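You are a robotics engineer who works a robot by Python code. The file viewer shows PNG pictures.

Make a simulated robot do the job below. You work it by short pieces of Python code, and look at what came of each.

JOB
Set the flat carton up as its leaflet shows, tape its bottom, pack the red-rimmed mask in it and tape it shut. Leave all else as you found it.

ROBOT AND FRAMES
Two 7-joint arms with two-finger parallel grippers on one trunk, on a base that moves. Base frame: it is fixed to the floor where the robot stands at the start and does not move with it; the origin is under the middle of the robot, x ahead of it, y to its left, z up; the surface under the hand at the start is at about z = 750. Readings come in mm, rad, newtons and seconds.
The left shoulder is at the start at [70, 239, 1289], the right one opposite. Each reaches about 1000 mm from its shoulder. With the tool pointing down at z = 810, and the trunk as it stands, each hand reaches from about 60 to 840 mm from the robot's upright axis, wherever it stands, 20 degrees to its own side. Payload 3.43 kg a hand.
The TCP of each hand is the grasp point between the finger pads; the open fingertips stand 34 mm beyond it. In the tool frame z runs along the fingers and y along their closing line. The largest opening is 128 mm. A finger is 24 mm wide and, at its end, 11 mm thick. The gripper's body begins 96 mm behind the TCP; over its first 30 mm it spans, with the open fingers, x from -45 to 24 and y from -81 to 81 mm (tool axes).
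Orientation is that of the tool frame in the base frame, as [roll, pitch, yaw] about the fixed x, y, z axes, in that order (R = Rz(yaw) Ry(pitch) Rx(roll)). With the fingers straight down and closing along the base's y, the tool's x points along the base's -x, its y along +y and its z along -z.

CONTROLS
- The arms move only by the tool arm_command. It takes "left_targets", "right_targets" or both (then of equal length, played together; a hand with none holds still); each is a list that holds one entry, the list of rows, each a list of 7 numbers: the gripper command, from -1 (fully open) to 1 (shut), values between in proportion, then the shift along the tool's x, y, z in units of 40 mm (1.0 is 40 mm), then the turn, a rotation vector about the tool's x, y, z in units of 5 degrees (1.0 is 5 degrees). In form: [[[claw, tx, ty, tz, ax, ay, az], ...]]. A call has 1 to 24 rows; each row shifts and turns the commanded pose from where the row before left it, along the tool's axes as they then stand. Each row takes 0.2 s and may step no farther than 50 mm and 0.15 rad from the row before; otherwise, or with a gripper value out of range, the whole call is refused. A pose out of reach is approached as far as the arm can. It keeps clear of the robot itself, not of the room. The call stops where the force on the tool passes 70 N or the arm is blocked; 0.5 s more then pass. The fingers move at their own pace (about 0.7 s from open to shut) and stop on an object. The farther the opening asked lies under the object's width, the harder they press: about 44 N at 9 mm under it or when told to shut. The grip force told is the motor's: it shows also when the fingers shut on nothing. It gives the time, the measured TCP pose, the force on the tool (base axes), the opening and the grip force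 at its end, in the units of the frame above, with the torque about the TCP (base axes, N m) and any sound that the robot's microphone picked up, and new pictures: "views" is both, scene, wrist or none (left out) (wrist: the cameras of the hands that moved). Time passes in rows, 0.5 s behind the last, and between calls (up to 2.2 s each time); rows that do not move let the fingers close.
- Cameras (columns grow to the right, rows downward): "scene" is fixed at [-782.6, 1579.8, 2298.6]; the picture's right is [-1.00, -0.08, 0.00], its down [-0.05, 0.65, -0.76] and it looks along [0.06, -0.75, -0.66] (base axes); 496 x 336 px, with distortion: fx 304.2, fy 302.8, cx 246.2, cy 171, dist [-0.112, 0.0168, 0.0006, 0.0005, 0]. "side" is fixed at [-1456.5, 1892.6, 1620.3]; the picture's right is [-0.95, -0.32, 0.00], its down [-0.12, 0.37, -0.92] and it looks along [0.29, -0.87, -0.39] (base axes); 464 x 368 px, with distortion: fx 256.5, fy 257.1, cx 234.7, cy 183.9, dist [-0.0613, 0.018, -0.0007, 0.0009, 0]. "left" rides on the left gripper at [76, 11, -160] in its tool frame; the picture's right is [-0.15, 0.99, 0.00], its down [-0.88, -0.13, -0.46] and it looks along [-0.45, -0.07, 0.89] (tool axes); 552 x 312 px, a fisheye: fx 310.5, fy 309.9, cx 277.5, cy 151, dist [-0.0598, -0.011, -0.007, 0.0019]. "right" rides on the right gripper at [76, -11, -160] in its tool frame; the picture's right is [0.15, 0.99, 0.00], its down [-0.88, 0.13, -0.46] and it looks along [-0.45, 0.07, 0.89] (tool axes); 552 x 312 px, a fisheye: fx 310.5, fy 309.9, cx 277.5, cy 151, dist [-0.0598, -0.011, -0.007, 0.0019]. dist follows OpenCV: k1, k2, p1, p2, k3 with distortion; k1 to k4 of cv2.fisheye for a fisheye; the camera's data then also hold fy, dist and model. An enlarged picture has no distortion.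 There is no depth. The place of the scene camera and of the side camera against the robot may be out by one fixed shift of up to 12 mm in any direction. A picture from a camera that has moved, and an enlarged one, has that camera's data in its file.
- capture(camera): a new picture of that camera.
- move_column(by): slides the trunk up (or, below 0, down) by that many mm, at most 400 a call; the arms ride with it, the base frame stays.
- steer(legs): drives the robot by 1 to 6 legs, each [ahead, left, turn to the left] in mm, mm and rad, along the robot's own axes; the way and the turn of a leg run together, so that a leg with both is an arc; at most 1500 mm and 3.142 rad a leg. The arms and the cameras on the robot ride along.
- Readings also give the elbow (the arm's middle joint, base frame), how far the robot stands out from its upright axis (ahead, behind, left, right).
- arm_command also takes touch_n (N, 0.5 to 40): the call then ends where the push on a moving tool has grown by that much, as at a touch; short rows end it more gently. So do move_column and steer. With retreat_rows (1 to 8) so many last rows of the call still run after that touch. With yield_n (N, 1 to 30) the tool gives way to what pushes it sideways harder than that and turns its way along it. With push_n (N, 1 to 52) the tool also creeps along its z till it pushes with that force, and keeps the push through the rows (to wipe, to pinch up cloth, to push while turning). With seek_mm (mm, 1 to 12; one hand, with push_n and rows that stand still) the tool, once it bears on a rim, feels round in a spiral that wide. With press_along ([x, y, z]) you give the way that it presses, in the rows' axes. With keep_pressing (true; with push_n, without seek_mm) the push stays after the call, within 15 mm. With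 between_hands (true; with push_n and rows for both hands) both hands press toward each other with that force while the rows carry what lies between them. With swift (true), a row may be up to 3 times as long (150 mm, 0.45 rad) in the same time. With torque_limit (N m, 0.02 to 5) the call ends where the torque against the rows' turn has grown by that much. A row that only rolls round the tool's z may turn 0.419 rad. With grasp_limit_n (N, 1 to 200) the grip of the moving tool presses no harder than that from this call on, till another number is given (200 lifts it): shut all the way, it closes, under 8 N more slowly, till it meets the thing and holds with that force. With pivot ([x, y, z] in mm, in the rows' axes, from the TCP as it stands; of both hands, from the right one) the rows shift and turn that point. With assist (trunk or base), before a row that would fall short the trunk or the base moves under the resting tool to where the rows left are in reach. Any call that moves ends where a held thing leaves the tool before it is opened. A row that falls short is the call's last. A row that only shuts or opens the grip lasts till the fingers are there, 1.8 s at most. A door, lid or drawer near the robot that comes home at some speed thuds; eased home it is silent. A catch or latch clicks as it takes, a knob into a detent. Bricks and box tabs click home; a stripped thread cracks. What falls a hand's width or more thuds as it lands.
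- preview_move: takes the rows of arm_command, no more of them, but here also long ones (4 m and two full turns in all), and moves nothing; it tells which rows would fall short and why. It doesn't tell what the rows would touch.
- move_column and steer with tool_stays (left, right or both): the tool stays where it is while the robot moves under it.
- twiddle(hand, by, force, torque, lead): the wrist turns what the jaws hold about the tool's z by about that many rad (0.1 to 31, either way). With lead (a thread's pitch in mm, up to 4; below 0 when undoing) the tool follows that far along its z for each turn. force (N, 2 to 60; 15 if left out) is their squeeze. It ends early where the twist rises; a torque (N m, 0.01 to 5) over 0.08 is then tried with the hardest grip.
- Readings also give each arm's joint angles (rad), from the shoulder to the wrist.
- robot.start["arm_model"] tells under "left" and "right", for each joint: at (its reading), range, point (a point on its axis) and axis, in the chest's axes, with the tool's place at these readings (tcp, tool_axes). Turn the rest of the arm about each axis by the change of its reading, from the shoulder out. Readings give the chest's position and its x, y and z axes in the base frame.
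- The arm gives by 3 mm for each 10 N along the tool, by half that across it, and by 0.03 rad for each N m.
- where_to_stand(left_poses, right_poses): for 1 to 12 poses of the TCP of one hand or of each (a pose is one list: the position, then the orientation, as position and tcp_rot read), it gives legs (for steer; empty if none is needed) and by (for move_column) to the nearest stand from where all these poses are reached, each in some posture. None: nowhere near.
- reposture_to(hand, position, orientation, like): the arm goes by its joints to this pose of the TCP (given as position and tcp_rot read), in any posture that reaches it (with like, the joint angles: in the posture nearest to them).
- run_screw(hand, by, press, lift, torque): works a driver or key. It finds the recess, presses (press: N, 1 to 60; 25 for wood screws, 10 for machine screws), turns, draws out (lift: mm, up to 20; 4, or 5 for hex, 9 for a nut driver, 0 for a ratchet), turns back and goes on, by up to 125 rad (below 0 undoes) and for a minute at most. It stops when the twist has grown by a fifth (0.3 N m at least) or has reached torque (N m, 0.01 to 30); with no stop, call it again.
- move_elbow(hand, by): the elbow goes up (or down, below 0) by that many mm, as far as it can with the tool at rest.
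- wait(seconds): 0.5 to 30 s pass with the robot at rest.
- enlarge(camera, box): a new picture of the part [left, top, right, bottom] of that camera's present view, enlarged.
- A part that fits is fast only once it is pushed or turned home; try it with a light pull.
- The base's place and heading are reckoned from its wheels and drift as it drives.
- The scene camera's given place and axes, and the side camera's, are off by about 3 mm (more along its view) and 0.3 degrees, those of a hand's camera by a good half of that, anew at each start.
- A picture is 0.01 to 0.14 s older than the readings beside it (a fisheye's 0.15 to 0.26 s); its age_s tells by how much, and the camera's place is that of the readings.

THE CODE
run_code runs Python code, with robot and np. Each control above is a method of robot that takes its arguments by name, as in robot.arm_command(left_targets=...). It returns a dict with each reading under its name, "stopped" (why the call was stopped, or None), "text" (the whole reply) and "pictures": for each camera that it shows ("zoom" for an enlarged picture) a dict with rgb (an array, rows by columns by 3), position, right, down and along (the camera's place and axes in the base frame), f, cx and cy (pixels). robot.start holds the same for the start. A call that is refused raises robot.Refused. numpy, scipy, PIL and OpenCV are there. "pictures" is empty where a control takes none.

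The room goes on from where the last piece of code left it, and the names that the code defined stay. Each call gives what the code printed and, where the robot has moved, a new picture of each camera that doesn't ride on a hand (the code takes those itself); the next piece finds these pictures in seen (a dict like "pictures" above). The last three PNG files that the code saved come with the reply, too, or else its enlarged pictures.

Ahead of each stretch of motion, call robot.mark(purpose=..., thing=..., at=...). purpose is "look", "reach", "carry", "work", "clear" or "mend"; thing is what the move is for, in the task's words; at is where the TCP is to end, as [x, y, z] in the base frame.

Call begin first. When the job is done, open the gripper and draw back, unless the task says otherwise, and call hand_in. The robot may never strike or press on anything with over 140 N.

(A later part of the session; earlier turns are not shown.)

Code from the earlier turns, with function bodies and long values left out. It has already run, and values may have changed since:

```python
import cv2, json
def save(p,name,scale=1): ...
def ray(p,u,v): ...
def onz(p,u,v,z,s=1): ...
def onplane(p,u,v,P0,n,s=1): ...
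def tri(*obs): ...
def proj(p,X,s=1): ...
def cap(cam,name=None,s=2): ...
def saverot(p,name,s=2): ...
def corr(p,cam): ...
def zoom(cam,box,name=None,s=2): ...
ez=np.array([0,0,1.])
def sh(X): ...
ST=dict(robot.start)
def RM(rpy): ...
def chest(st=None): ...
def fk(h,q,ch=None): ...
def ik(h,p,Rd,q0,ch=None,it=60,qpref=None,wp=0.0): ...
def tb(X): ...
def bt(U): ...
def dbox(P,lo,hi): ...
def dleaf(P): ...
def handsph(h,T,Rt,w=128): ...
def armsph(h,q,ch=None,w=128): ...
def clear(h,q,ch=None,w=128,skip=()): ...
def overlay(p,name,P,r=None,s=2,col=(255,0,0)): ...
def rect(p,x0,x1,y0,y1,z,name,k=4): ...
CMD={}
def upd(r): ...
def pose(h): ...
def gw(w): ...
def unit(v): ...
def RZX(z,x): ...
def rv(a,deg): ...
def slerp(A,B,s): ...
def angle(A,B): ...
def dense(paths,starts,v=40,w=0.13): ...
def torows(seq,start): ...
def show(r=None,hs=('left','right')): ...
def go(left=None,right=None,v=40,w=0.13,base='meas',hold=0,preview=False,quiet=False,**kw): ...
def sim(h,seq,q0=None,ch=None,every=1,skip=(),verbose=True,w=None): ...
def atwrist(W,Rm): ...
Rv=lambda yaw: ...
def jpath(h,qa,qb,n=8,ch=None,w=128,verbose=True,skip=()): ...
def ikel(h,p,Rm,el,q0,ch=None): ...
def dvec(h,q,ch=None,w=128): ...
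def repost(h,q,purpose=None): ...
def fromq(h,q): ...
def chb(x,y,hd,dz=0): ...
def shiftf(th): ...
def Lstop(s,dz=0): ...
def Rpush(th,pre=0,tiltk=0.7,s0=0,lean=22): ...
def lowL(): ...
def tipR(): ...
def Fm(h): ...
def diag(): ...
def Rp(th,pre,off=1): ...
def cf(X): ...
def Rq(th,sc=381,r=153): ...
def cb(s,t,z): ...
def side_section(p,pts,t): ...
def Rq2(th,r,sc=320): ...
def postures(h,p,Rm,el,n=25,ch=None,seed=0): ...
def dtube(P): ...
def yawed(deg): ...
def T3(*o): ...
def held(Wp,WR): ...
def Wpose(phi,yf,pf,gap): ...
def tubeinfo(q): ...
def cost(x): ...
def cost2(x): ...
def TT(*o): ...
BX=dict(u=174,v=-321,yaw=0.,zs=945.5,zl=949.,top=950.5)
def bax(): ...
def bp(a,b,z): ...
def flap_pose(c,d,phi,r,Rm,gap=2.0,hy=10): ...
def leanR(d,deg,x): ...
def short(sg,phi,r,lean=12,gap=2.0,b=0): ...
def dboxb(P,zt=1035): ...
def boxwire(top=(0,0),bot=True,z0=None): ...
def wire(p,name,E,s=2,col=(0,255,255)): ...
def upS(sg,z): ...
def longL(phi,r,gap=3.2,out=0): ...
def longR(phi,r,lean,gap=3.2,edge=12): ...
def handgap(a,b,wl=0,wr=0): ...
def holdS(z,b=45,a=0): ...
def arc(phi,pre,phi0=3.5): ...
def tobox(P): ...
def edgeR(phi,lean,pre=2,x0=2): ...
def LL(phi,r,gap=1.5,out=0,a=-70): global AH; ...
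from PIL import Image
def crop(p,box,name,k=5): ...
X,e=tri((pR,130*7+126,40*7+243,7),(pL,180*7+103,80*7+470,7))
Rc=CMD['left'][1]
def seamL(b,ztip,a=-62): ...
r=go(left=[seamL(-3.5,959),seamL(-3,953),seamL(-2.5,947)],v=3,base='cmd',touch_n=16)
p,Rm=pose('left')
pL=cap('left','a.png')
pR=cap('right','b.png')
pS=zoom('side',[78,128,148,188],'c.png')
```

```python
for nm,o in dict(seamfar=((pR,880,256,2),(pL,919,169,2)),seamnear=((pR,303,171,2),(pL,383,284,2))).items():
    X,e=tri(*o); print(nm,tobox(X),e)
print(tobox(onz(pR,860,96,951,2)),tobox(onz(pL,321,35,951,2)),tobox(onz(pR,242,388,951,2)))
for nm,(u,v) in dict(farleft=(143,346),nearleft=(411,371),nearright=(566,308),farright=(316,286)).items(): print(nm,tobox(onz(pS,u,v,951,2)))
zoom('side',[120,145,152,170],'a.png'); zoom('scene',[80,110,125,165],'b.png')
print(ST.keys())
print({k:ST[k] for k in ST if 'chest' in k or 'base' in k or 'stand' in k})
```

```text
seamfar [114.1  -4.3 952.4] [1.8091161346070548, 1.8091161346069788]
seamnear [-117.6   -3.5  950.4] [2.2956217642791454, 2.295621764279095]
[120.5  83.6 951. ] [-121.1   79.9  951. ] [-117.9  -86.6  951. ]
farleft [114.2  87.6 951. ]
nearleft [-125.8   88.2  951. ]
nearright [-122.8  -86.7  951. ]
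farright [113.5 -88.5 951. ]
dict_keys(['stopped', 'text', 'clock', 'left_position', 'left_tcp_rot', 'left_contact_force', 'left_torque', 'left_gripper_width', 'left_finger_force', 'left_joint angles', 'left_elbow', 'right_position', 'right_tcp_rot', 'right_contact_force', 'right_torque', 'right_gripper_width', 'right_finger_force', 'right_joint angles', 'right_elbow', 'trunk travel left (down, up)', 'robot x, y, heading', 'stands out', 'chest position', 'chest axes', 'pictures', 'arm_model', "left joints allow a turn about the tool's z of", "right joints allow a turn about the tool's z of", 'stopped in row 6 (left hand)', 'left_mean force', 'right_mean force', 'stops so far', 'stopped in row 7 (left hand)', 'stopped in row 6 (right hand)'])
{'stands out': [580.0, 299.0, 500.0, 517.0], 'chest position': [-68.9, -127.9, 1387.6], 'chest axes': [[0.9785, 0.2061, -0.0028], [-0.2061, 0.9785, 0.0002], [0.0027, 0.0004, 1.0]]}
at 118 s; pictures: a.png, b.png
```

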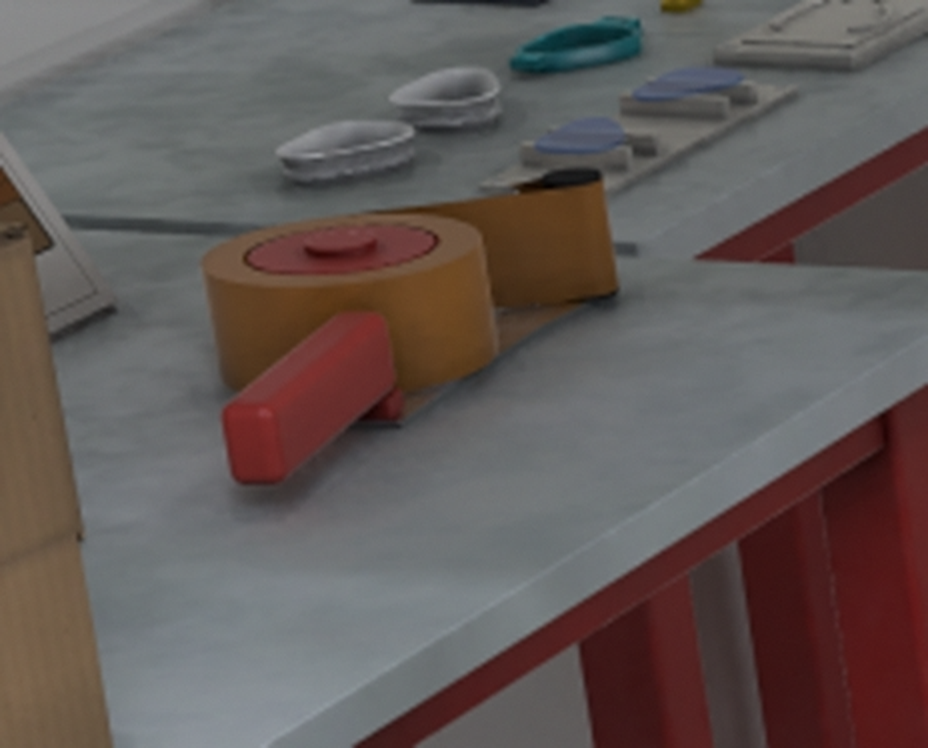

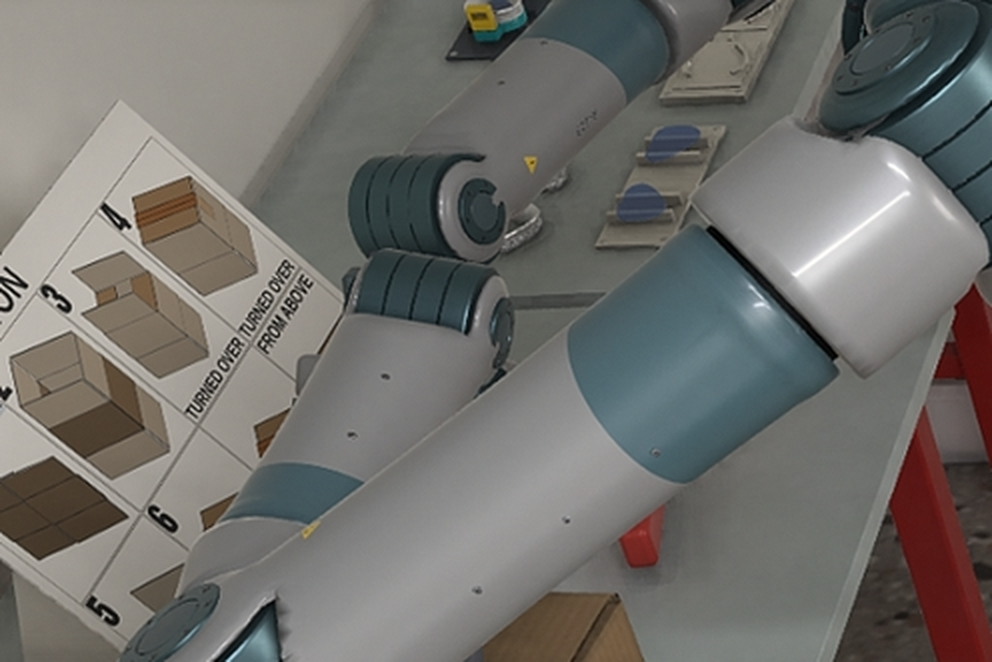

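```python
o=bp(-3,-4,0); U=tb(o); BX['u'],BX['v']=U[0],U[1]; print(BX)
A,Bv=bax()
def dframe(psi):
    s,c=np.sin(np.radians(psi)),np.cos(np.radians(psi)); A,Bv=bax()
    return ez*c-A*s, A*c+ez*s, -Bv
def toolfor(C,e1,e2,e3,inc,g1=195,g2=28,g3=8):
    i=np.radians(inc); z=-e3*np.cos(i)+e1*np.sin(i); x=e1*np.cos(i)+e3*np.sin(i)
    return C+g1*e1+g2*e2+g3*e3, RZX(z,x)
e1=np.array([-0.30,0.954,0]); e2=np.array([0.954,0.30,0])
for inc in (-40,-20,0,25):
    print('inc',inc)
    g=toolfor(np.array([543,-572,782.]),e1,e2,ez,inc)
    W=[(g[0]+[0,0,150],g[1],0),(g[0],g[1],1),(g[0]+[0,0,150],g[1],1)]
    for a,z,ps in [(150,1000,-20),(135,895,-20),(135,951,-20),(120,963,-15),(0,963,0),(-120,963,35),(-135,951,55),(-135,895,65),(-135,895,30)]:
        W.append(toolfor(bp(a,0,z),*dframe(ps),inc)+(1,))
    seq=dense({'right':W},{'right':pose('right')},30,0.12)['right']
    q=np.array(ST['right_joint angles'],float)
    for p,Rm,gg in seq:
        q,er1,er2=ik('right',p,Rm,q,None)
        if any(np.linalg.norm(p-w_[0])<1e-6 for w_ in W): 
            c=clear('right',q,None,20); m=sorted(c.items(),key=lambda t:t[1][0])[:2]
            print('  ',p.round(),'err %.0f %.2f'%(er1,er2),'elb',fk('right',q,None)[2][3].round(),np.round(q,2).tolist(),m)
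print([ (j['range']) for j in robot.start['arm_model']['right']['joints']] if 'joints' in robot.start['arm_model']['right'] else robot.start['arm_model']['right'])
```

```text
{'u': np.float64(164.12398620101789), 'v': np.float64(-290.68816090064985), 'yaw': -5.6, 'zs': 943, 'zl': 949.5, 'top': 950.5}
inc -40
   [ 511. -378.  940.] err 0 0.00 elb [ 415. -531. 1272.] [1.26, 0.7, -1.91, 1.87, -2.23, 1.8, -0.35] [('table', (159, 37)), ('leaf', (228, 53))]
   [ 511. -378.  790.] err 0 0.00 elb [ 399. -484. 1188.] [1.05, 0.57, -1.97, 1.51, -2.36, 1.56, -0.36] [('table', (9, 37)), ('leaf', (167, 80))]
   [ 511. -378.  940.] err 0 0.00 elb [ 415. -531. 1272.] [1.26, 0.7, -1.91, 1.87, -2.23, 1.8, -0.35] [('table', (159, 37)), ('leaf', (228, 53))]
   [ 691.   63. 1174.] err 0 0.00 elb [ 461. -287. 1308.] [1.35, 0.12, -1.07, 0.61, -1.19, 1.39, -0.89] [('wall', (109, 80)), ('leaf', (174, 78))]
   [ 676.   62. 1069.] err 0 0.00 elb [ 446. -282. 1253.] [1.21, 0.11, -1.08, 0.57, -1.21, 1.31, -1.02] [('leaf', (84, 78)), ('wall', (124, 80))]
   [ 676.   62. 1125.] err 0 0.00 elb [ 455. -302. 1273.] [1.26, 0.16, -1.08, 0.7, -1.21, 1.32, -0.89] [('wall', (124, 80)), ('leaf', (132, 78))]
   [ 646.   60. 1144.] err 0 0.00 elb [ 454. -355. 1261.] [1.23, 0.28, -1.11, 1.04, -1.27, 1.2, -0.73] [('wall', (159, 80)), ('leaf', (170, 78))]
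   [ 476.   52. 1158.] err 0 0.00 elb [ 435. -457. 1248.] [1.17, 0.52, -1.26, 1.91, -1.76, 0.92, -0.13] [('post', (298, 37)), ('board', (298, 37))]
   [ 240.   40. 1139.] err 78 0.27 elb [ 435. -344. 1212.] [1.16, 0.25, -1.8, 2.49, -2.84, 1.58, 0.61] [('table', (286, 36)), ('post', (346, 53))]
   [ 170.   37. 1086.] err 111 0.43 elb [ 386.  -98. 1329.] [1.49, -0.38, -2.55, 2.49, -2.84, 1.99, 1.56] [('table', (241, 36)), ('post', (403, 53))]
   [ 149.   36. 1003.] err 78 0.65 elb [ 353. -104. 1220.] [1.19, -0.38, -2.55, 2.39, -2.84, 1.99, 1.43] [('table', (206, 36)), ('post', (421, 9))]
   [ 240.   40. 1078.] err 95 0.45 elb [ 407. -132. 1455.] [1.8, -0.29, -2.55, 2.49, -2.84, 1.55, 1.78] [('table', (261, 36)), ('post', (383, 53))]
inc -20
   [ 511. -378.  940.] err 0 0.00 elb [ 378. -598. 1281.] [1.22, 0.88, -1.74, 1.91, -2.13, 1.54, -0.53] [('table', (156, 37)), ('leaf', (228, 53))]
   [ 511. -378.  790.] err 0 0.00 elb [ 374. -554. 1204.] [1.01, 0.75, -1.8, 1.6, -2.27, 1.3, -0.54] [('table', (6, 37)), ('leaf', (170, 52))]
   [ 511. -378.  940.] err 0 0.00 elb [ 378. -597. 1282.] [1.22, 0.88, -1.74, 1.91, -2.12, 1.54, -0.53] [('table', (156, 37)), ('leaf', (228, 53))]
   [ 691.   63. 1174.] err 0 0.00 elb [ 448. -345. 1244.] [1.18, 0.25, -1.0, 0.84, -0.99, 1.13, -0.96] [('wall', (123, 80)), ('leaf', (142, 78))]
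   [ 676.   62. 1069.] err 0 0.00 elb [ 427. -329. 1196.] [1.06, 0.2, -0.99, 0.72, -0.99, 1.13, -1.15] [('leaf', (67, 78)), ('wall', (137, 80))]
   [ 676.   62. 1125.] err 0 0.00 elb [ 437. -350. 1215.] [1.11, 0.25, -1.0, 0.86, -1.0, 1.1, -1.01] [('leaf', (105, 78)), ('wall', (137, 80))]
   [ 646.   60. 1144.] err 0 0.00 elb [ 431. -391. 1207.] [1.08, 0.35, -1.03, 1.13, -1.06, 0.97, -0.92] [('leaf', (143, 78)), ('wall', (170, 80))]
   [ 476.   52. 1158.] err 0 0.00 elb [ 405. -496. 1207.] [1.03, 0.6, -1.25, 1.91, -1.59, 0.52, -0.42] [('post', (294, 37)), ('board', (294, 37))]
   [ 240.   40. 1139.] err 35 0.07 elb [ 236. -468. 1022.] [0.39, 0.44, -1.11, 2.49, -2.84, 0.98, -0.31] [('table', (231, 9)), ('post', (338, 53))]
   [ 170.   37. 1086.] err 10 0.02 elb [ -25. -454.  976.] [-0.26, 0.26, -0.87, 2.49, -2.84, 0.81, -1.28] [('table', (313, 54)), ('post', (391, 52))]
   [ 149.   36. 1003.] err 0 0.00 elb [ -44. -498.  994.] [-0.34, 0.36, -0.92, 2.28, -2.84, 0.39, -1.51] [('table', (255, 54)), ('post', (408, 52))]
   [ 240.   40. 1078.] err 0 0.00 elb [  46. -413.  963.] [-0.09, 0.19, -0.66, 2.43, -2.49, 1.07, -0.97] [('table', (293, 11)), ('post', (351, 53))]
inc 0
   [ 511. -378.  940.] err 0 0.00 elb [ 337. -646. 1285.] [1.15, 1.03, -1.59, 1.86, -1.9, 1.27, -0.78] [('table', (156, 52)), ('leaf', (228, 52))]
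   [ 511. -378.  790.] err 0 0.00 elb [ 343. -604. 1212.] [0.95, 0.88, -1.66, 1.56, -2.01, 1.03, -0.84] [('table', (6, 37)), ('leaf', (169, 78))]
   [ 511. -378.  940.] err 0 0.00 elb [ 337. -646. 1285.] [1.15, 1.03, -1.6, 1.86, -1.9, 1.27, -0.78] [('table', (156, 37)), ('leaf', (228, 52))]
   [ 691.   63. 1174.] err 0 0.00 elb [ 423. -362. 1186.] [1.02, 0.27, -0.91, 0.92, -0.73, 0.96, -1.19] [('leaf', (114, 78)), ('wall', (136, 80))]
   [ 676.   62. 1069.] err 0 0.00 elb [ 400. -332. 1148.] [0.92, 0.19, -0.87, 0.71, -0.71, 1.06, -1.42] [('leaf', (60, 78)), ('wall', (151, 80))]
   [ 676.   62. 1125.] err 0 0.00 elb [ 408. -360. 1160.] [0.95, 0.26, -0.9, 0.9, -0.73, 0.96, -1.27] [('leaf', (88, 78)), ('wall', (151, 80))]
   [ 646.   60. 1144.] err 0 0.00 elb [ 399. -393. 1150.] [0.91, 0.33, -0.91, 1.13, -0.77, 0.85, -1.25] [('leaf', (124, 78)), ('wall', (181, 80))]
   [ 476.   52. 1158.] err 0 0.00 elb [ 352. -491. 1124.] [0.76, 0.56, -1.05, 1.81, -1.01, 0.42, -1.17] [('leaf', (275, 78)), ('post', (294, 36))]
   [ 240.   40. 1139.] err 0 0.00 elb [ 422. -474. 1227.] [1.17, 0.55, -2.07, 2.37, -1.05, -0.6, -1.83] [('table', (324, 54)), ('post', (351, 52))]
   [ 170.   37. 1086.] err 0 0.00 elb [ 407. -435. 1175.] [1.06, 0.44, -2.24, 2.35, -1.16, -0.79, -2.26] [('table', (284, 54)), ('post', (395, 52))]
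   [ 149.   36. 1003.] err 0 0.00 elb [ 376. -429. 1128.] [0.92, 0.4, -2.29, 2.15, -1.39, -0.8, -2.29] [('table', (218, 54)), ('post', (411, 52))]
   [ 240.   40. 1078.] err 0 0.00 elb [ 412. -467. 1200.] [1.11, 0.52, -2.14, 2.23, -1.29, -0.62, -1.56] [('table', (271, 54)), ('post', (351, 52))]
inc 25
   [ 511. -378.  940.] err 0 0.00 elb [ 299. -676. 1274.] [0.99, 1.12, -1.42, 1.68, -1.43, 1.06, -1.26] [('table', (156, 36)), ('leaf', (228, 78))]
   [ 511. -378.  790.] err 0 0.00 elb [ 311. -627. 1197.] [0.81, 0.94, -1.45, 1.35, -1.41, 0.89, -1.49] [('table', (6, 36)), ('leaf', (152, 78))]
   [ 511. -378.  940.] err 0 0.00 elb [ 299. -676. 1274.] [0.99, 1.12, -1.42, 1.68, -1.43, 1.06, -1.26] [('table', (156, 36)), ('leaf', (228, 78))]
   [ 691.   63. 1174.] err 0 0.00 elb [ 385. -332. 1128.] [0.86, 0.18, -0.76, 0.86, -0.35, 0.94, -1.6] [('leaf', (97, 78)), ('wall', (152, 80))]
   [ 676.   62. 1069.] err 0 0.00 elb [ 375. -274. 1126.] [0.86, 0.04, -0.74, 0.42, -0.34, 1.25, -1.8] [('leaf', (59, 79)), ('wall', (167, 80))]
   [ 676.   62. 1125.] err 0 0.00 elb [ 371. -322. 1111.] [0.81, 0.15, -0.75, 0.78, -0.35, 1.02, -1.68] [('leaf', (86, 78)), ('wall', (167, 80))]
   [ 646.   60. 1144.] err 0 0.00 elb [ 358. -348. 1095.] [0.75, 0.2, -0.75, 0.99, -0.37, 0.94, -1.71] [('leaf', (115, 78)), ('wall', (192, 80))]
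   [ 476.   52. 1158.] err 0 0.00 elb [ 276. -425. 1034.] [0.48, 0.34, -0.77, 1.6, -0.5, 0.7, -1.87] [('table', (219, 10)), ('leaf', (255, 79))]
   [ 240.   40. 1139.] err 0 0.00 elb [ 180. -478. 1001.] [0.22, 0.43, -0.89, 2.05, -0.87, 0.64, -2.28] [('table', (228, 11)), ('post', (355, 52))]
   [ 170.   37. 1086.] err 0 0.00 elb [ 146. -488.  994.] [0.13, 0.44, -0.95, 2.06, -1.05, 0.72, -2.56] [('table', (231, 16)), ('post', (402, 52))]
   [ 149.   36. 1003.] err 0 0.00 elb [ 113. -482.  985.] [0.05, 0.4, -0.93, 1.89, -1.07, 0.85, -2.87] [('table', (175, 55)), ('post', (418, 52))]
   [ 240.   40. 1078.] err 0 0.00 elb [ 145. -471.  988.] [0.13, 0.39, -0.87, 1.89, -0.77, 0.75, -2.41] [('table', (194, 19)), ('post', (354, 52))]
{'at': [1.3186, 0.39985, -1.35246, 1.35734, -1.82596, 1.63223, -2.21727], 'range': [[-1.15192, 2.96706], [-0.40143, 2.56563], [-2.56563, 2.56563], [0.03491, 2.51327], [-2.86234, 2.86234], [-2.00713, 2.00713], [-3.00197, 3.00197]], 'point': [[64.0, -164.4, 0.5], [64.0, -240.6, 0.5], [178.8, -290.6, -28.6], [460.4, -377.9, -92.6], [550.7, -310.7, -93.4], [688.3, -128.5, -78.0], [688.7, -128.4, -133.0]], 'axis': [[0.0, -1.0, -0.0009], [-0.2451, 0.0009, -0.9695], [0.8931, -0.389, -0.2261], [0.1575, -0.2003, 0.967], [0.6011, 0.7964, 0.0671], [-0.7979, 0.6027, -0.0061], [0.0083, 0.0008, -1.0]], 'slides': [False, False, False, False, False, False, False], 'tcp': [690.2, -128.3, -314.0], 'tool_axes': [[-1.0, 0.0005, -0.0083], [0.0005, 1.0, 0.0008], [0.0083, 0.0008, -1.0]]}
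at 118 s; pictures: none, as the robot has not moved
```

```python
print(tobox(CMD['left'][0]+34*Rc[:,2]))
W=[seamL(8,954.5,-55),seamL(12,954.5,-35),seamL(12,954.5,5),seamL(3,954,24),seamL(1,951,28),seamL(1,945,28)]
Q=sim('left',[(a,b,1) for a,b in W],every=2)
print([round(handgap(w_,pose('right'),0,0)) for w_ in W])
```

```text
[-59.    1.5 947. ]
0 [383.9  63.4 987.3] err 0 0.00 elb [ 238.7  387.6 1228. ] [1.13, 0.57, -1.59, 2.18, 0.87, -1.55, -0.11] [('post', (115, 10)), ('post2', (115, 10)), ('board', (122, 10))]
2 [443.7  70.4 987.3] err 0 0.00 elb [ 252.6  378.5 1239.5] [1.17, 0.54, -1.56, 2.0, 0.92, -1.47, -0.24] [('post', (96, 11)), ('post2', (96, 11)), ('board', (108, 11))]
4 [467.2  60.5 983.8] err 0 0.00 elb [ 264.6  363.3 1239. ] [1.18, 0.49, -1.56, 1.92, 0.94, -1.45, -0.27] [('post', (87, 10)), ('post2', (87, 10)), ('board', (100, 10))]
5 [467.2  60.5 977.8] err 0 0.00 elb [ 263.6  362.6 1235.8] [1.17, 0.49, -1.56, 1.91, 0.93, -1.44, -0.28] [('post', (88, 10)), ('post2', (88, 10)), ('board', (99, 10))]
[22, 14, 15, 16, 18, 17]
at 118 s; pictures: none, as the robot has not moved
```

```python
W=[seamL(8,954.5,-55),seamL(12,954.5,-35),seamL(12,954.5,5),seamL(3,954,24),seamL(0.5,951,28),seamL(0.5,944,28)]
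robot.mark(purpose='work',thing='long flaps of the carton, held at the seam',at=W[-1][0].tolist())
r=go(left=W,v=[10,20,20,12,5,4],base='cmd')
p,Rm=pose('left'); print('tip',tobox(p+Rm@[0,0,34])); show(r,['right'])
pL=cap('left','a.png'); pR=cap('right','b.png'); pS=zoom('side',[78,128,148,188],'c.png')
```

```text
t 120.7 stopped: None {"left joints allow a turn about the tool's z of": [3.316, -4.014], 'stops so far': '1, the hardest at 75 N'}
  left [466.7  60.1 983.3] z [0.25, 0.01, -0.97] x [-0.05, 1.0, 0.0] F [-4.4, 1.7, 13.1] T [0.06, 0.15, -0.02] w 0.1 33.8 elb [265.8, 364.7, 1241.3] q [1.18, 0.49, -1.56, 1.93, 0.94, -1.46, -0.26]
tip [ 27.3   0.6 950.4]
t 120.7 stopped: None {"left joints allow a turn about the tool's z of": [3.316, -4.014], 'stops so far': '1, the hardest at 75 N'}
  right [432.6  14.6 980.7] z [-0.03, 0.71, -0.7] x [-0.04, 0.7, 0.71] F [1.0, -1.2, 7.8] T [0.12, -0.05, 0.0] w 0.0 34.4 elb [384.2, -485.2, 1164.3] q [0.91, 0.57, -1.38, 1.91, -2.03, 0.8, -0.18]
at 121 s; pictures: scene, side, a.png, b.png, c.png
```

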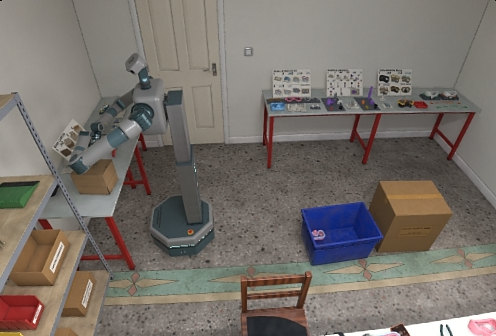

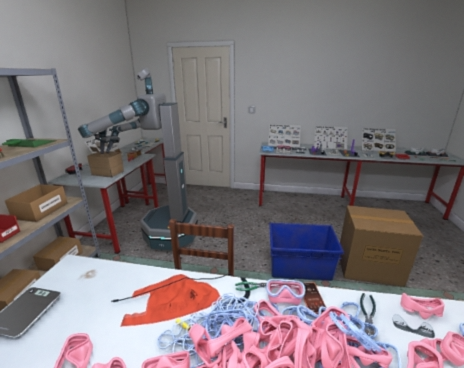

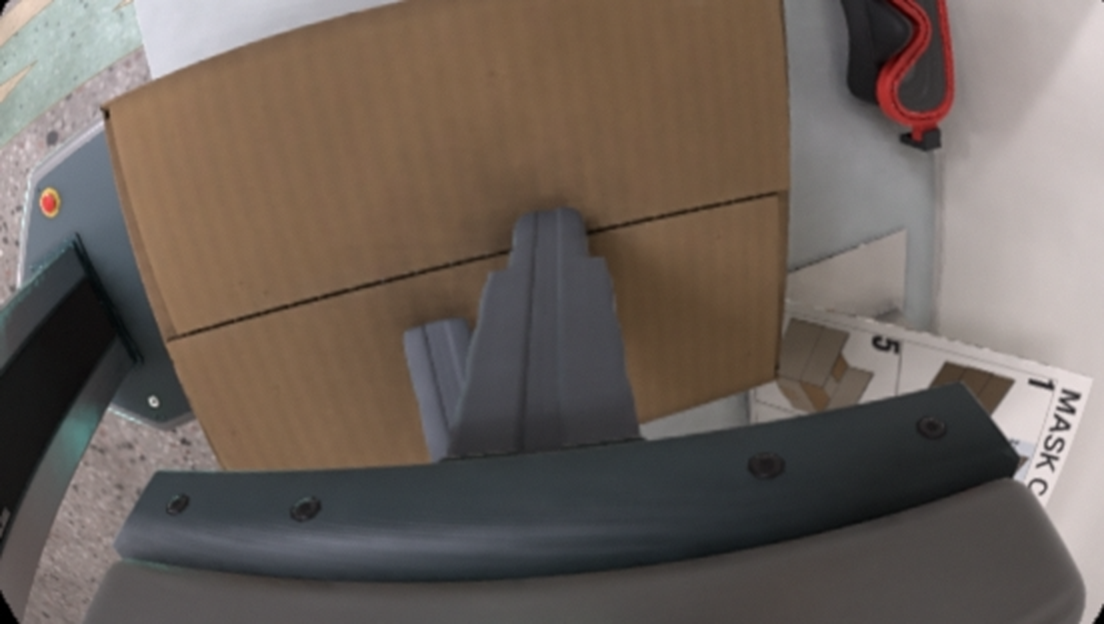

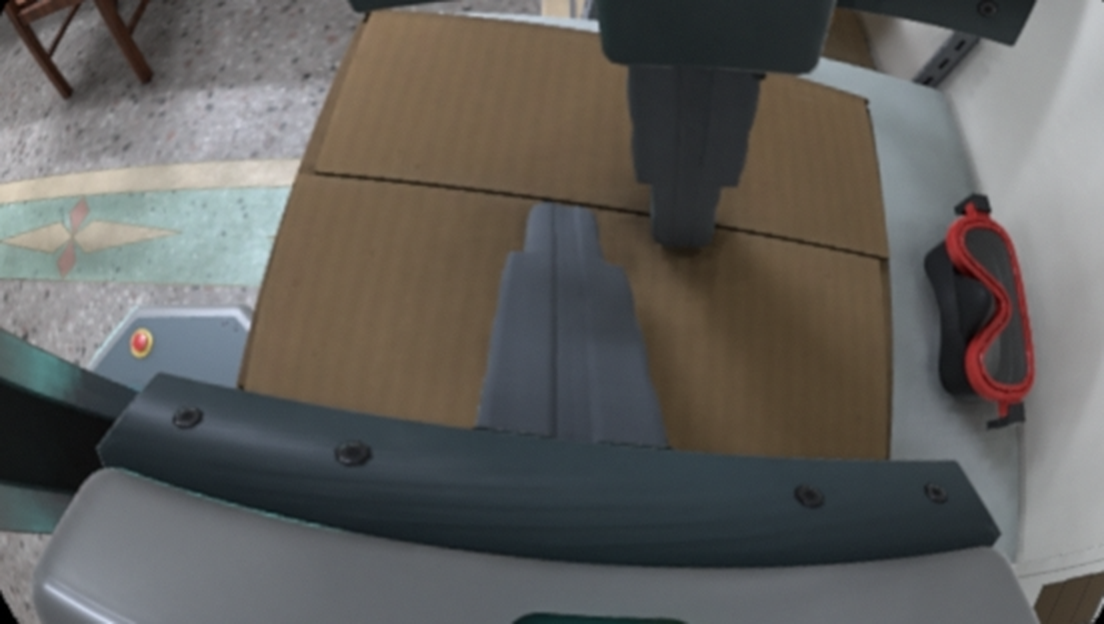

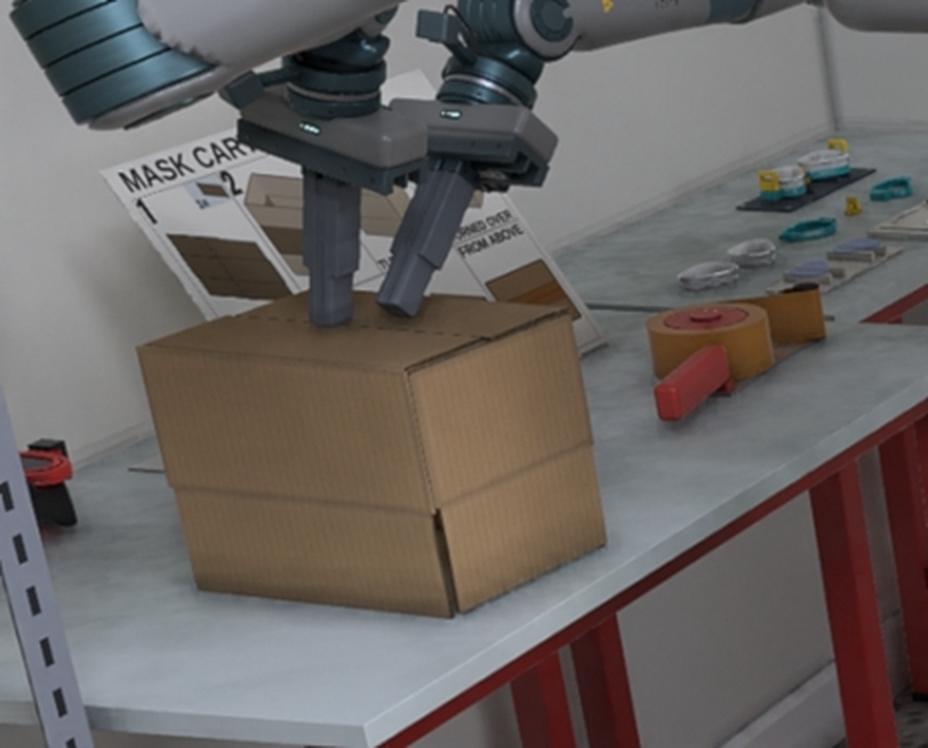

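```python
def topview(p,name,z=951,ar=(-140,140),br=(-110,110),k=3.5):
    a=np.arange(ar[0],ar[1],1/k); b=np.arange(br[1],br[0],-1/k); AA,BB=np.meshgrid(a,b); A,Bv=bax()
    P=bp(0,0,z)+AA.reshape(-1,1)*A+BB.reshape(-1,1)*Bv
    uv=proj(p,P,1).reshape(AA.shape+(2,)).astype(np.float32)
    im=cv2.remap(p['rgb'],uv[...,0],uv[...,1],cv2.INTER_CUBIC)
    for x in range(int(np.ceil(ar[0]/20))*20,int(ar[1]),20):
        u=int((x-ar[0])*k); cv2.line(im,(u,0),(u,8),(0,255,255),1); cv2.putText(im,str(x),(u-12,22),0,.35,(0,255,255),1)
    for y in range(int(np.ceil(br[0]/20))*20,int(br[1]),20):
        v=int((br[1]-y)*k); cv2.line(im,(0,v),(8,v),(0,255,255),1); cv2.putText(im,str(y),(10,v+4),0,.35,(0,255,255),1)
    Image.fromarray(im).save(name); return im
topview(pR,'a.png'); topview(pL,'b.png');
```

```text
at 121 s; pictures: a.png, b.png
```

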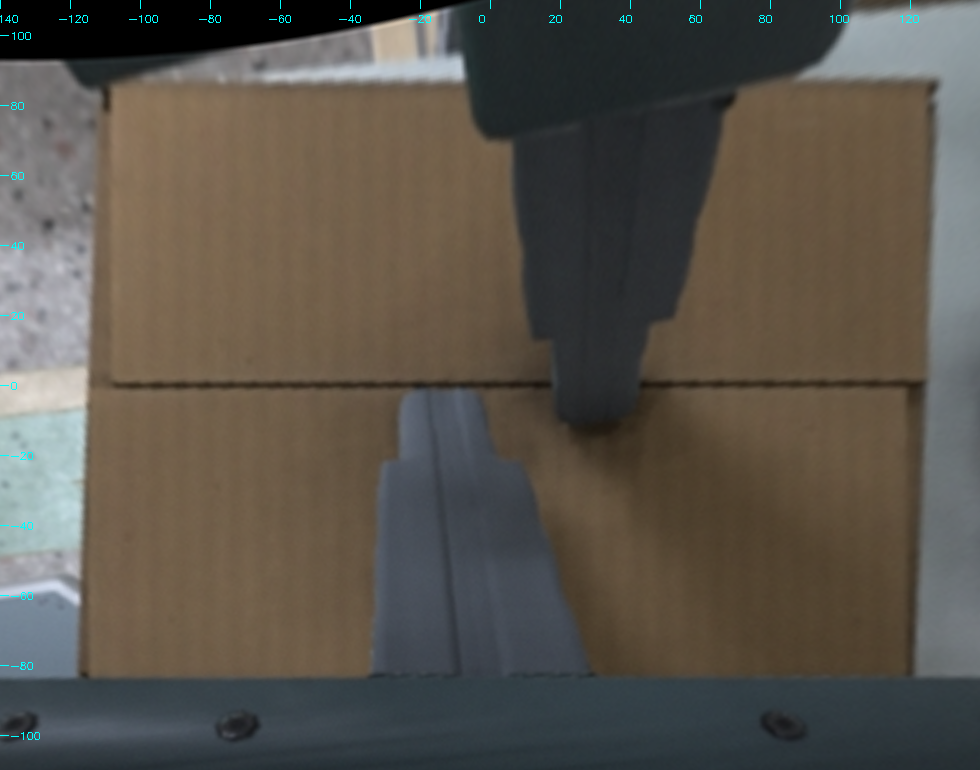

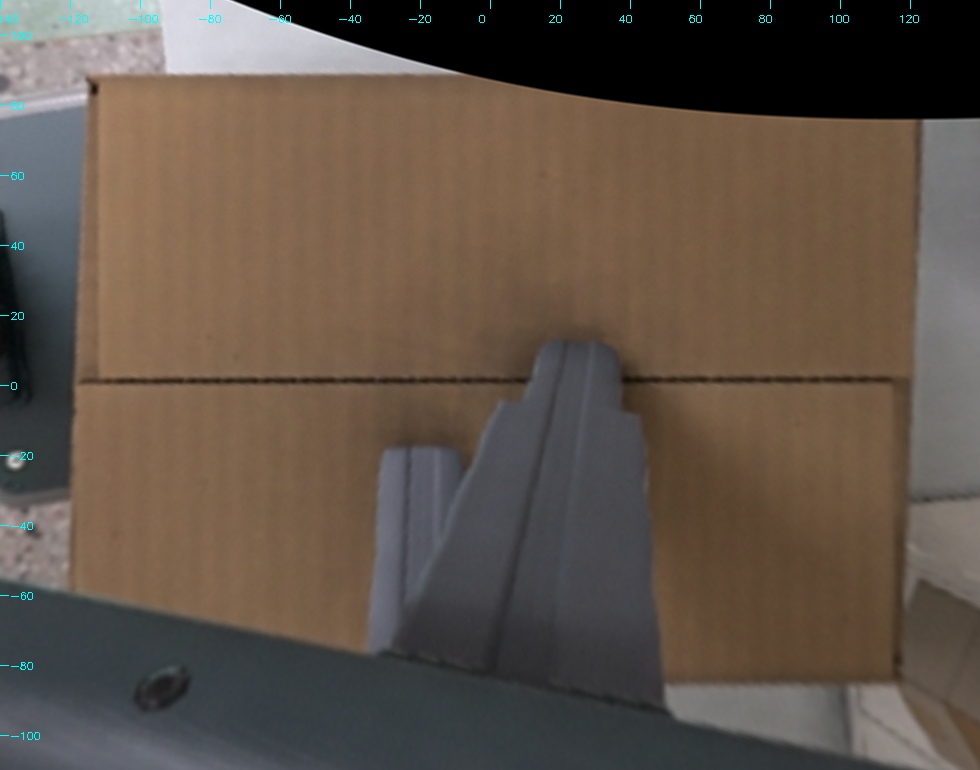

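```python
robot.mark(purpose='mend',thing='carton, squared again before taping',at=seamL(13,947,21)[0].tolist())
r=go(left=[seamL(3,952.5,28),seamL(13,952.5,28),seamL(13,946.5,27),seamL(13,946.5,20.5)],v=[6,6,6,3],base='cmd')
p,Rm=pose('left'); print('tip',tobox(p+Rm@[0,0,34])); show(r,['right'])
pL=cap('left'); pR=cap('right'); topview(pR,'a.png'); topview(pL,'b.png');
```

```text
t 122.9 stopped: None {"left joints allow a turn about the tool's z of": [3.316, -4.014], 'stops so far': '1, the hardest at 75 N'}
  left [462.1  71.4 983.1] z [0.27, 0.01, -0.96] x [-0.06, 1.0, -0.0] F [6.9, -0.8, 7.2] T [-0.03, -0.27, 0.02] w 0.1 33.8 elb [257.8, 376.1, 1237.7] q [1.17, 0.53, -1.56, 1.97, 0.92, -1.45, -0.25]
tip [ 23.8  12.  950.3]
t 122.9 stopped: None {"left joints allow a turn about the tool's z of": [3.316, -4.014], 'stops so far': '1, the hardest at 75 N'}
  right [433.3  16.8 979.8] z [-0.03, 0.71, -0.7] x [-0.04, 0.7, 0.71] F [0.1, 0.5, 9.7] T [0.16, 0.03, 0.01] w 0.0 34.0 elb [384.2, -485.2, 1164.3] q [0.91, 0.57, -1.38, 1.92, -2.03, 0.8, -0.18]
at 123 s; pictures: scene, side, a.png, b.png
```

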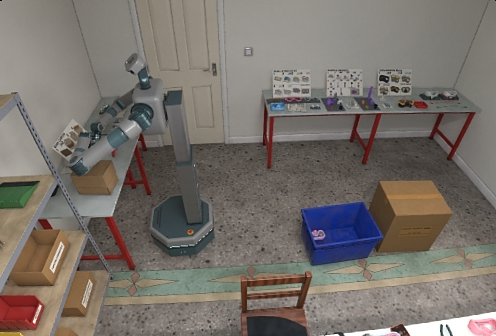

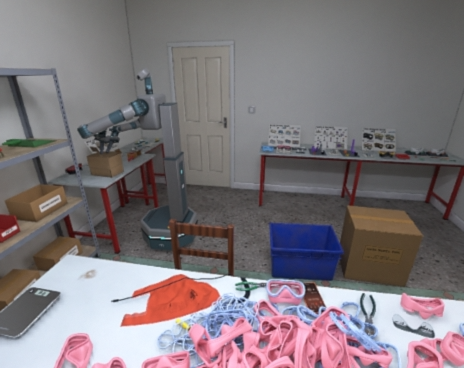

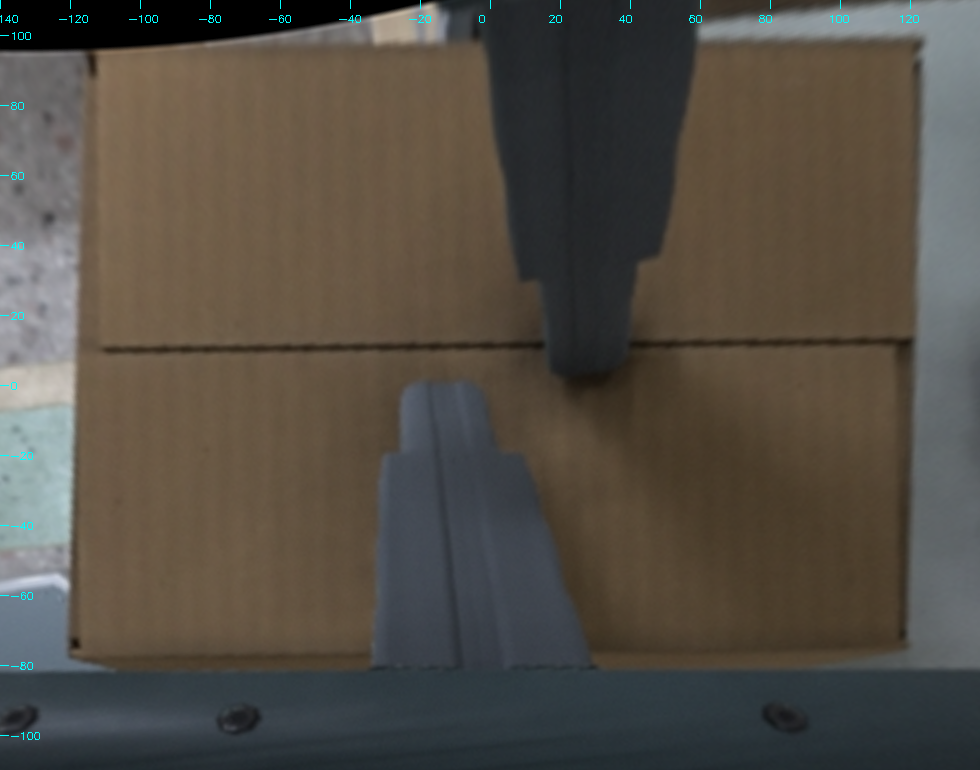

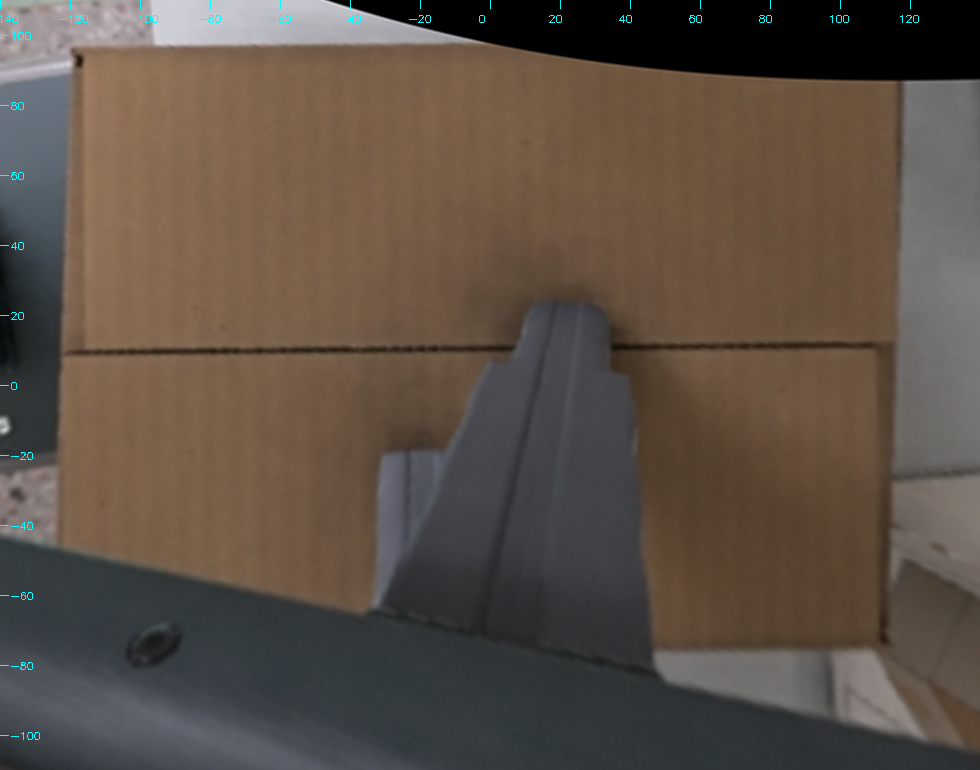

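```python
pS=zoom('side',[78,128,148,188]); wire(pS,'a.png',boxwire((None,90)))
zoom('side',[100,160,130,184],'b.png'); zoom('scene',[72,160,122,200],'c.png');
```

```text
at 123 s; pictures: a.png, b.png, c.png
```

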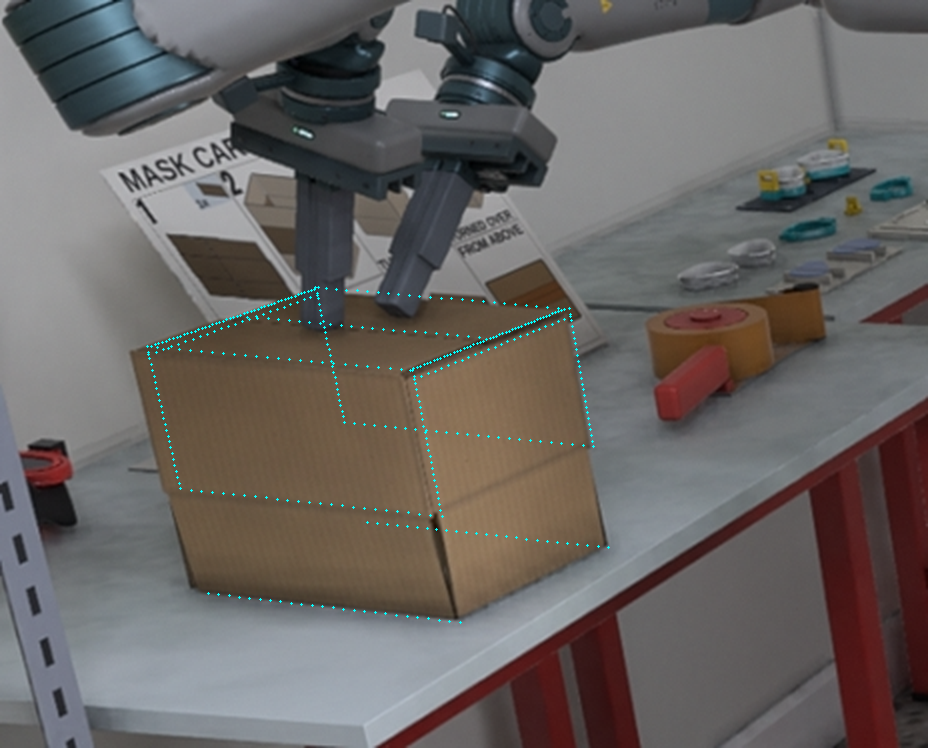

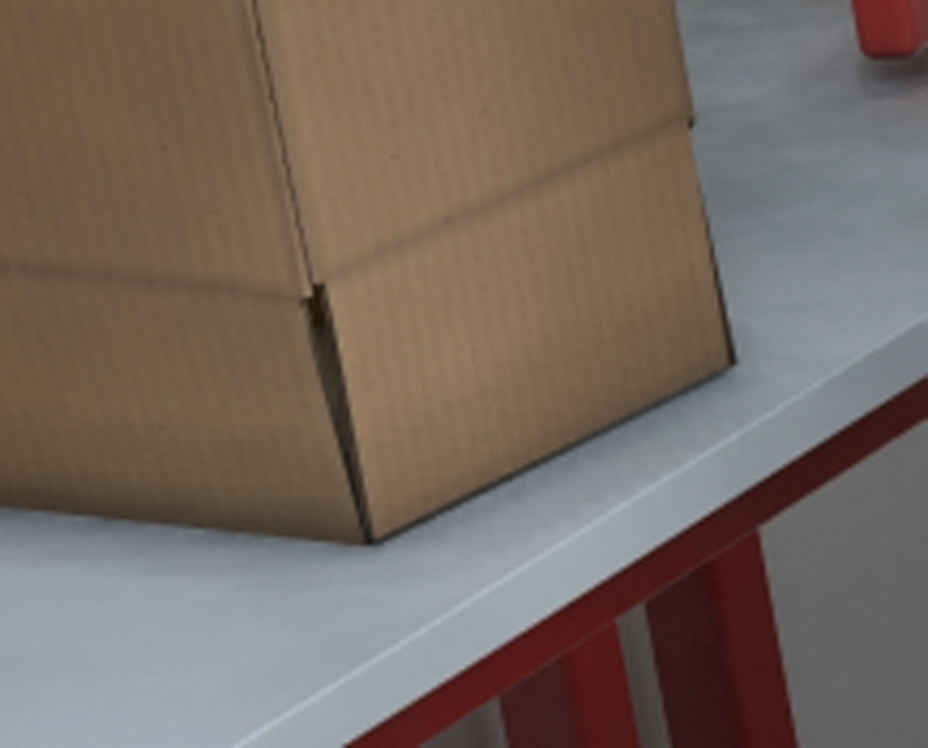

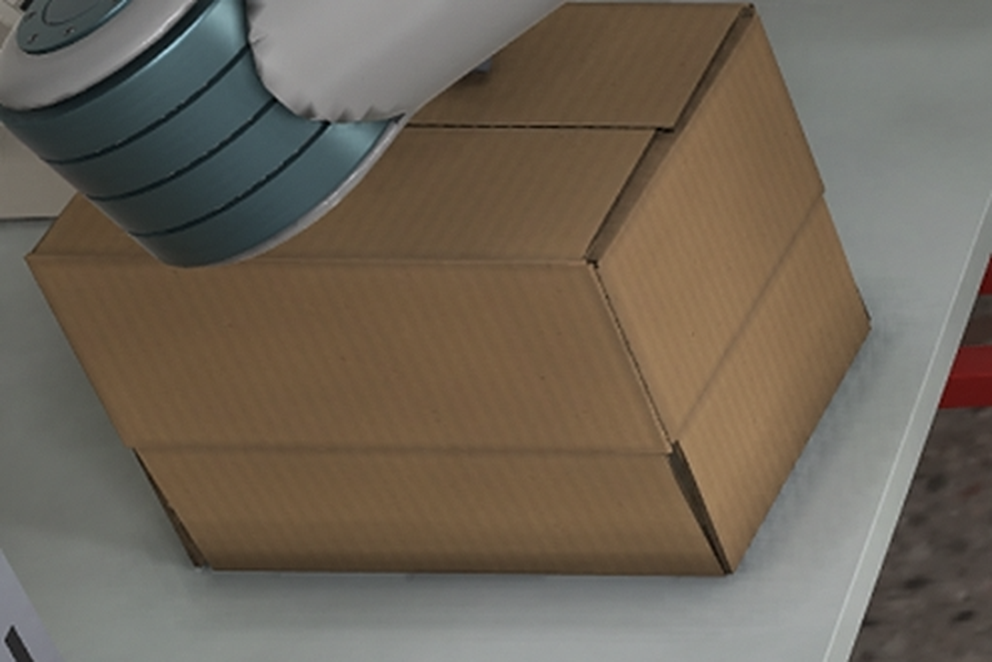

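```python
robot.mark(purpose='mend',thing='carton, squared again before taping',at=seamL(12,954,18)[0].tolist())
r=go(left=[seamL(12,954,23.5),seamL(12,954,17.5)],v=[5,3],base='cmd')
p,Rm=pose('left'); print('tip',tobox(p+Rm@[0,0,34])); show(r,['right'])
pL=cap('left'); pR=cap('right'); topview(pR,'a.png'); topview(pL,'b.png');
```

```text
t 124.0 stopped: None {"left joints allow a turn about the tool's z of": [3.316, -3.84], 'stops so far': '1, the hardest at 75 N'}
  left [457.8  71.3 987.6] z [0.26, 0.01, -0.97] x [-0.06, 1.0, -0.0] F [2.9, -0.5, 2.8] T [-0.07, -0.12, 0.02] w 0.1 33.6 elb [260.2, 376.1, 1241.8] q [1.18, 0.53, -1.56, 1.98, 0.93, -1.47, -0.25]
tip [ 19.1  12.2 954.7]
t 124.0 stopped: None {"left joints allow a turn about the tool's z of": [3.316, -3.84], 'stops so far': '1, the hardest at 75 N'}
  right [433.3  16.7 979.9] z [-0.03, 0.71, -0.7] x [-0.04, 0.7, 0.71] F [0.3, 0.5, 9.5] T [0.17, 0.01, 0.0] w 0.0 34.6 elb [384.2, -485.2, 1164.3] q [0.91, 0.57, -1.38, 1.92, -2.03, 0.8, -0.18]
at 124 s; pictures: scene, side, a.png, b.png
```

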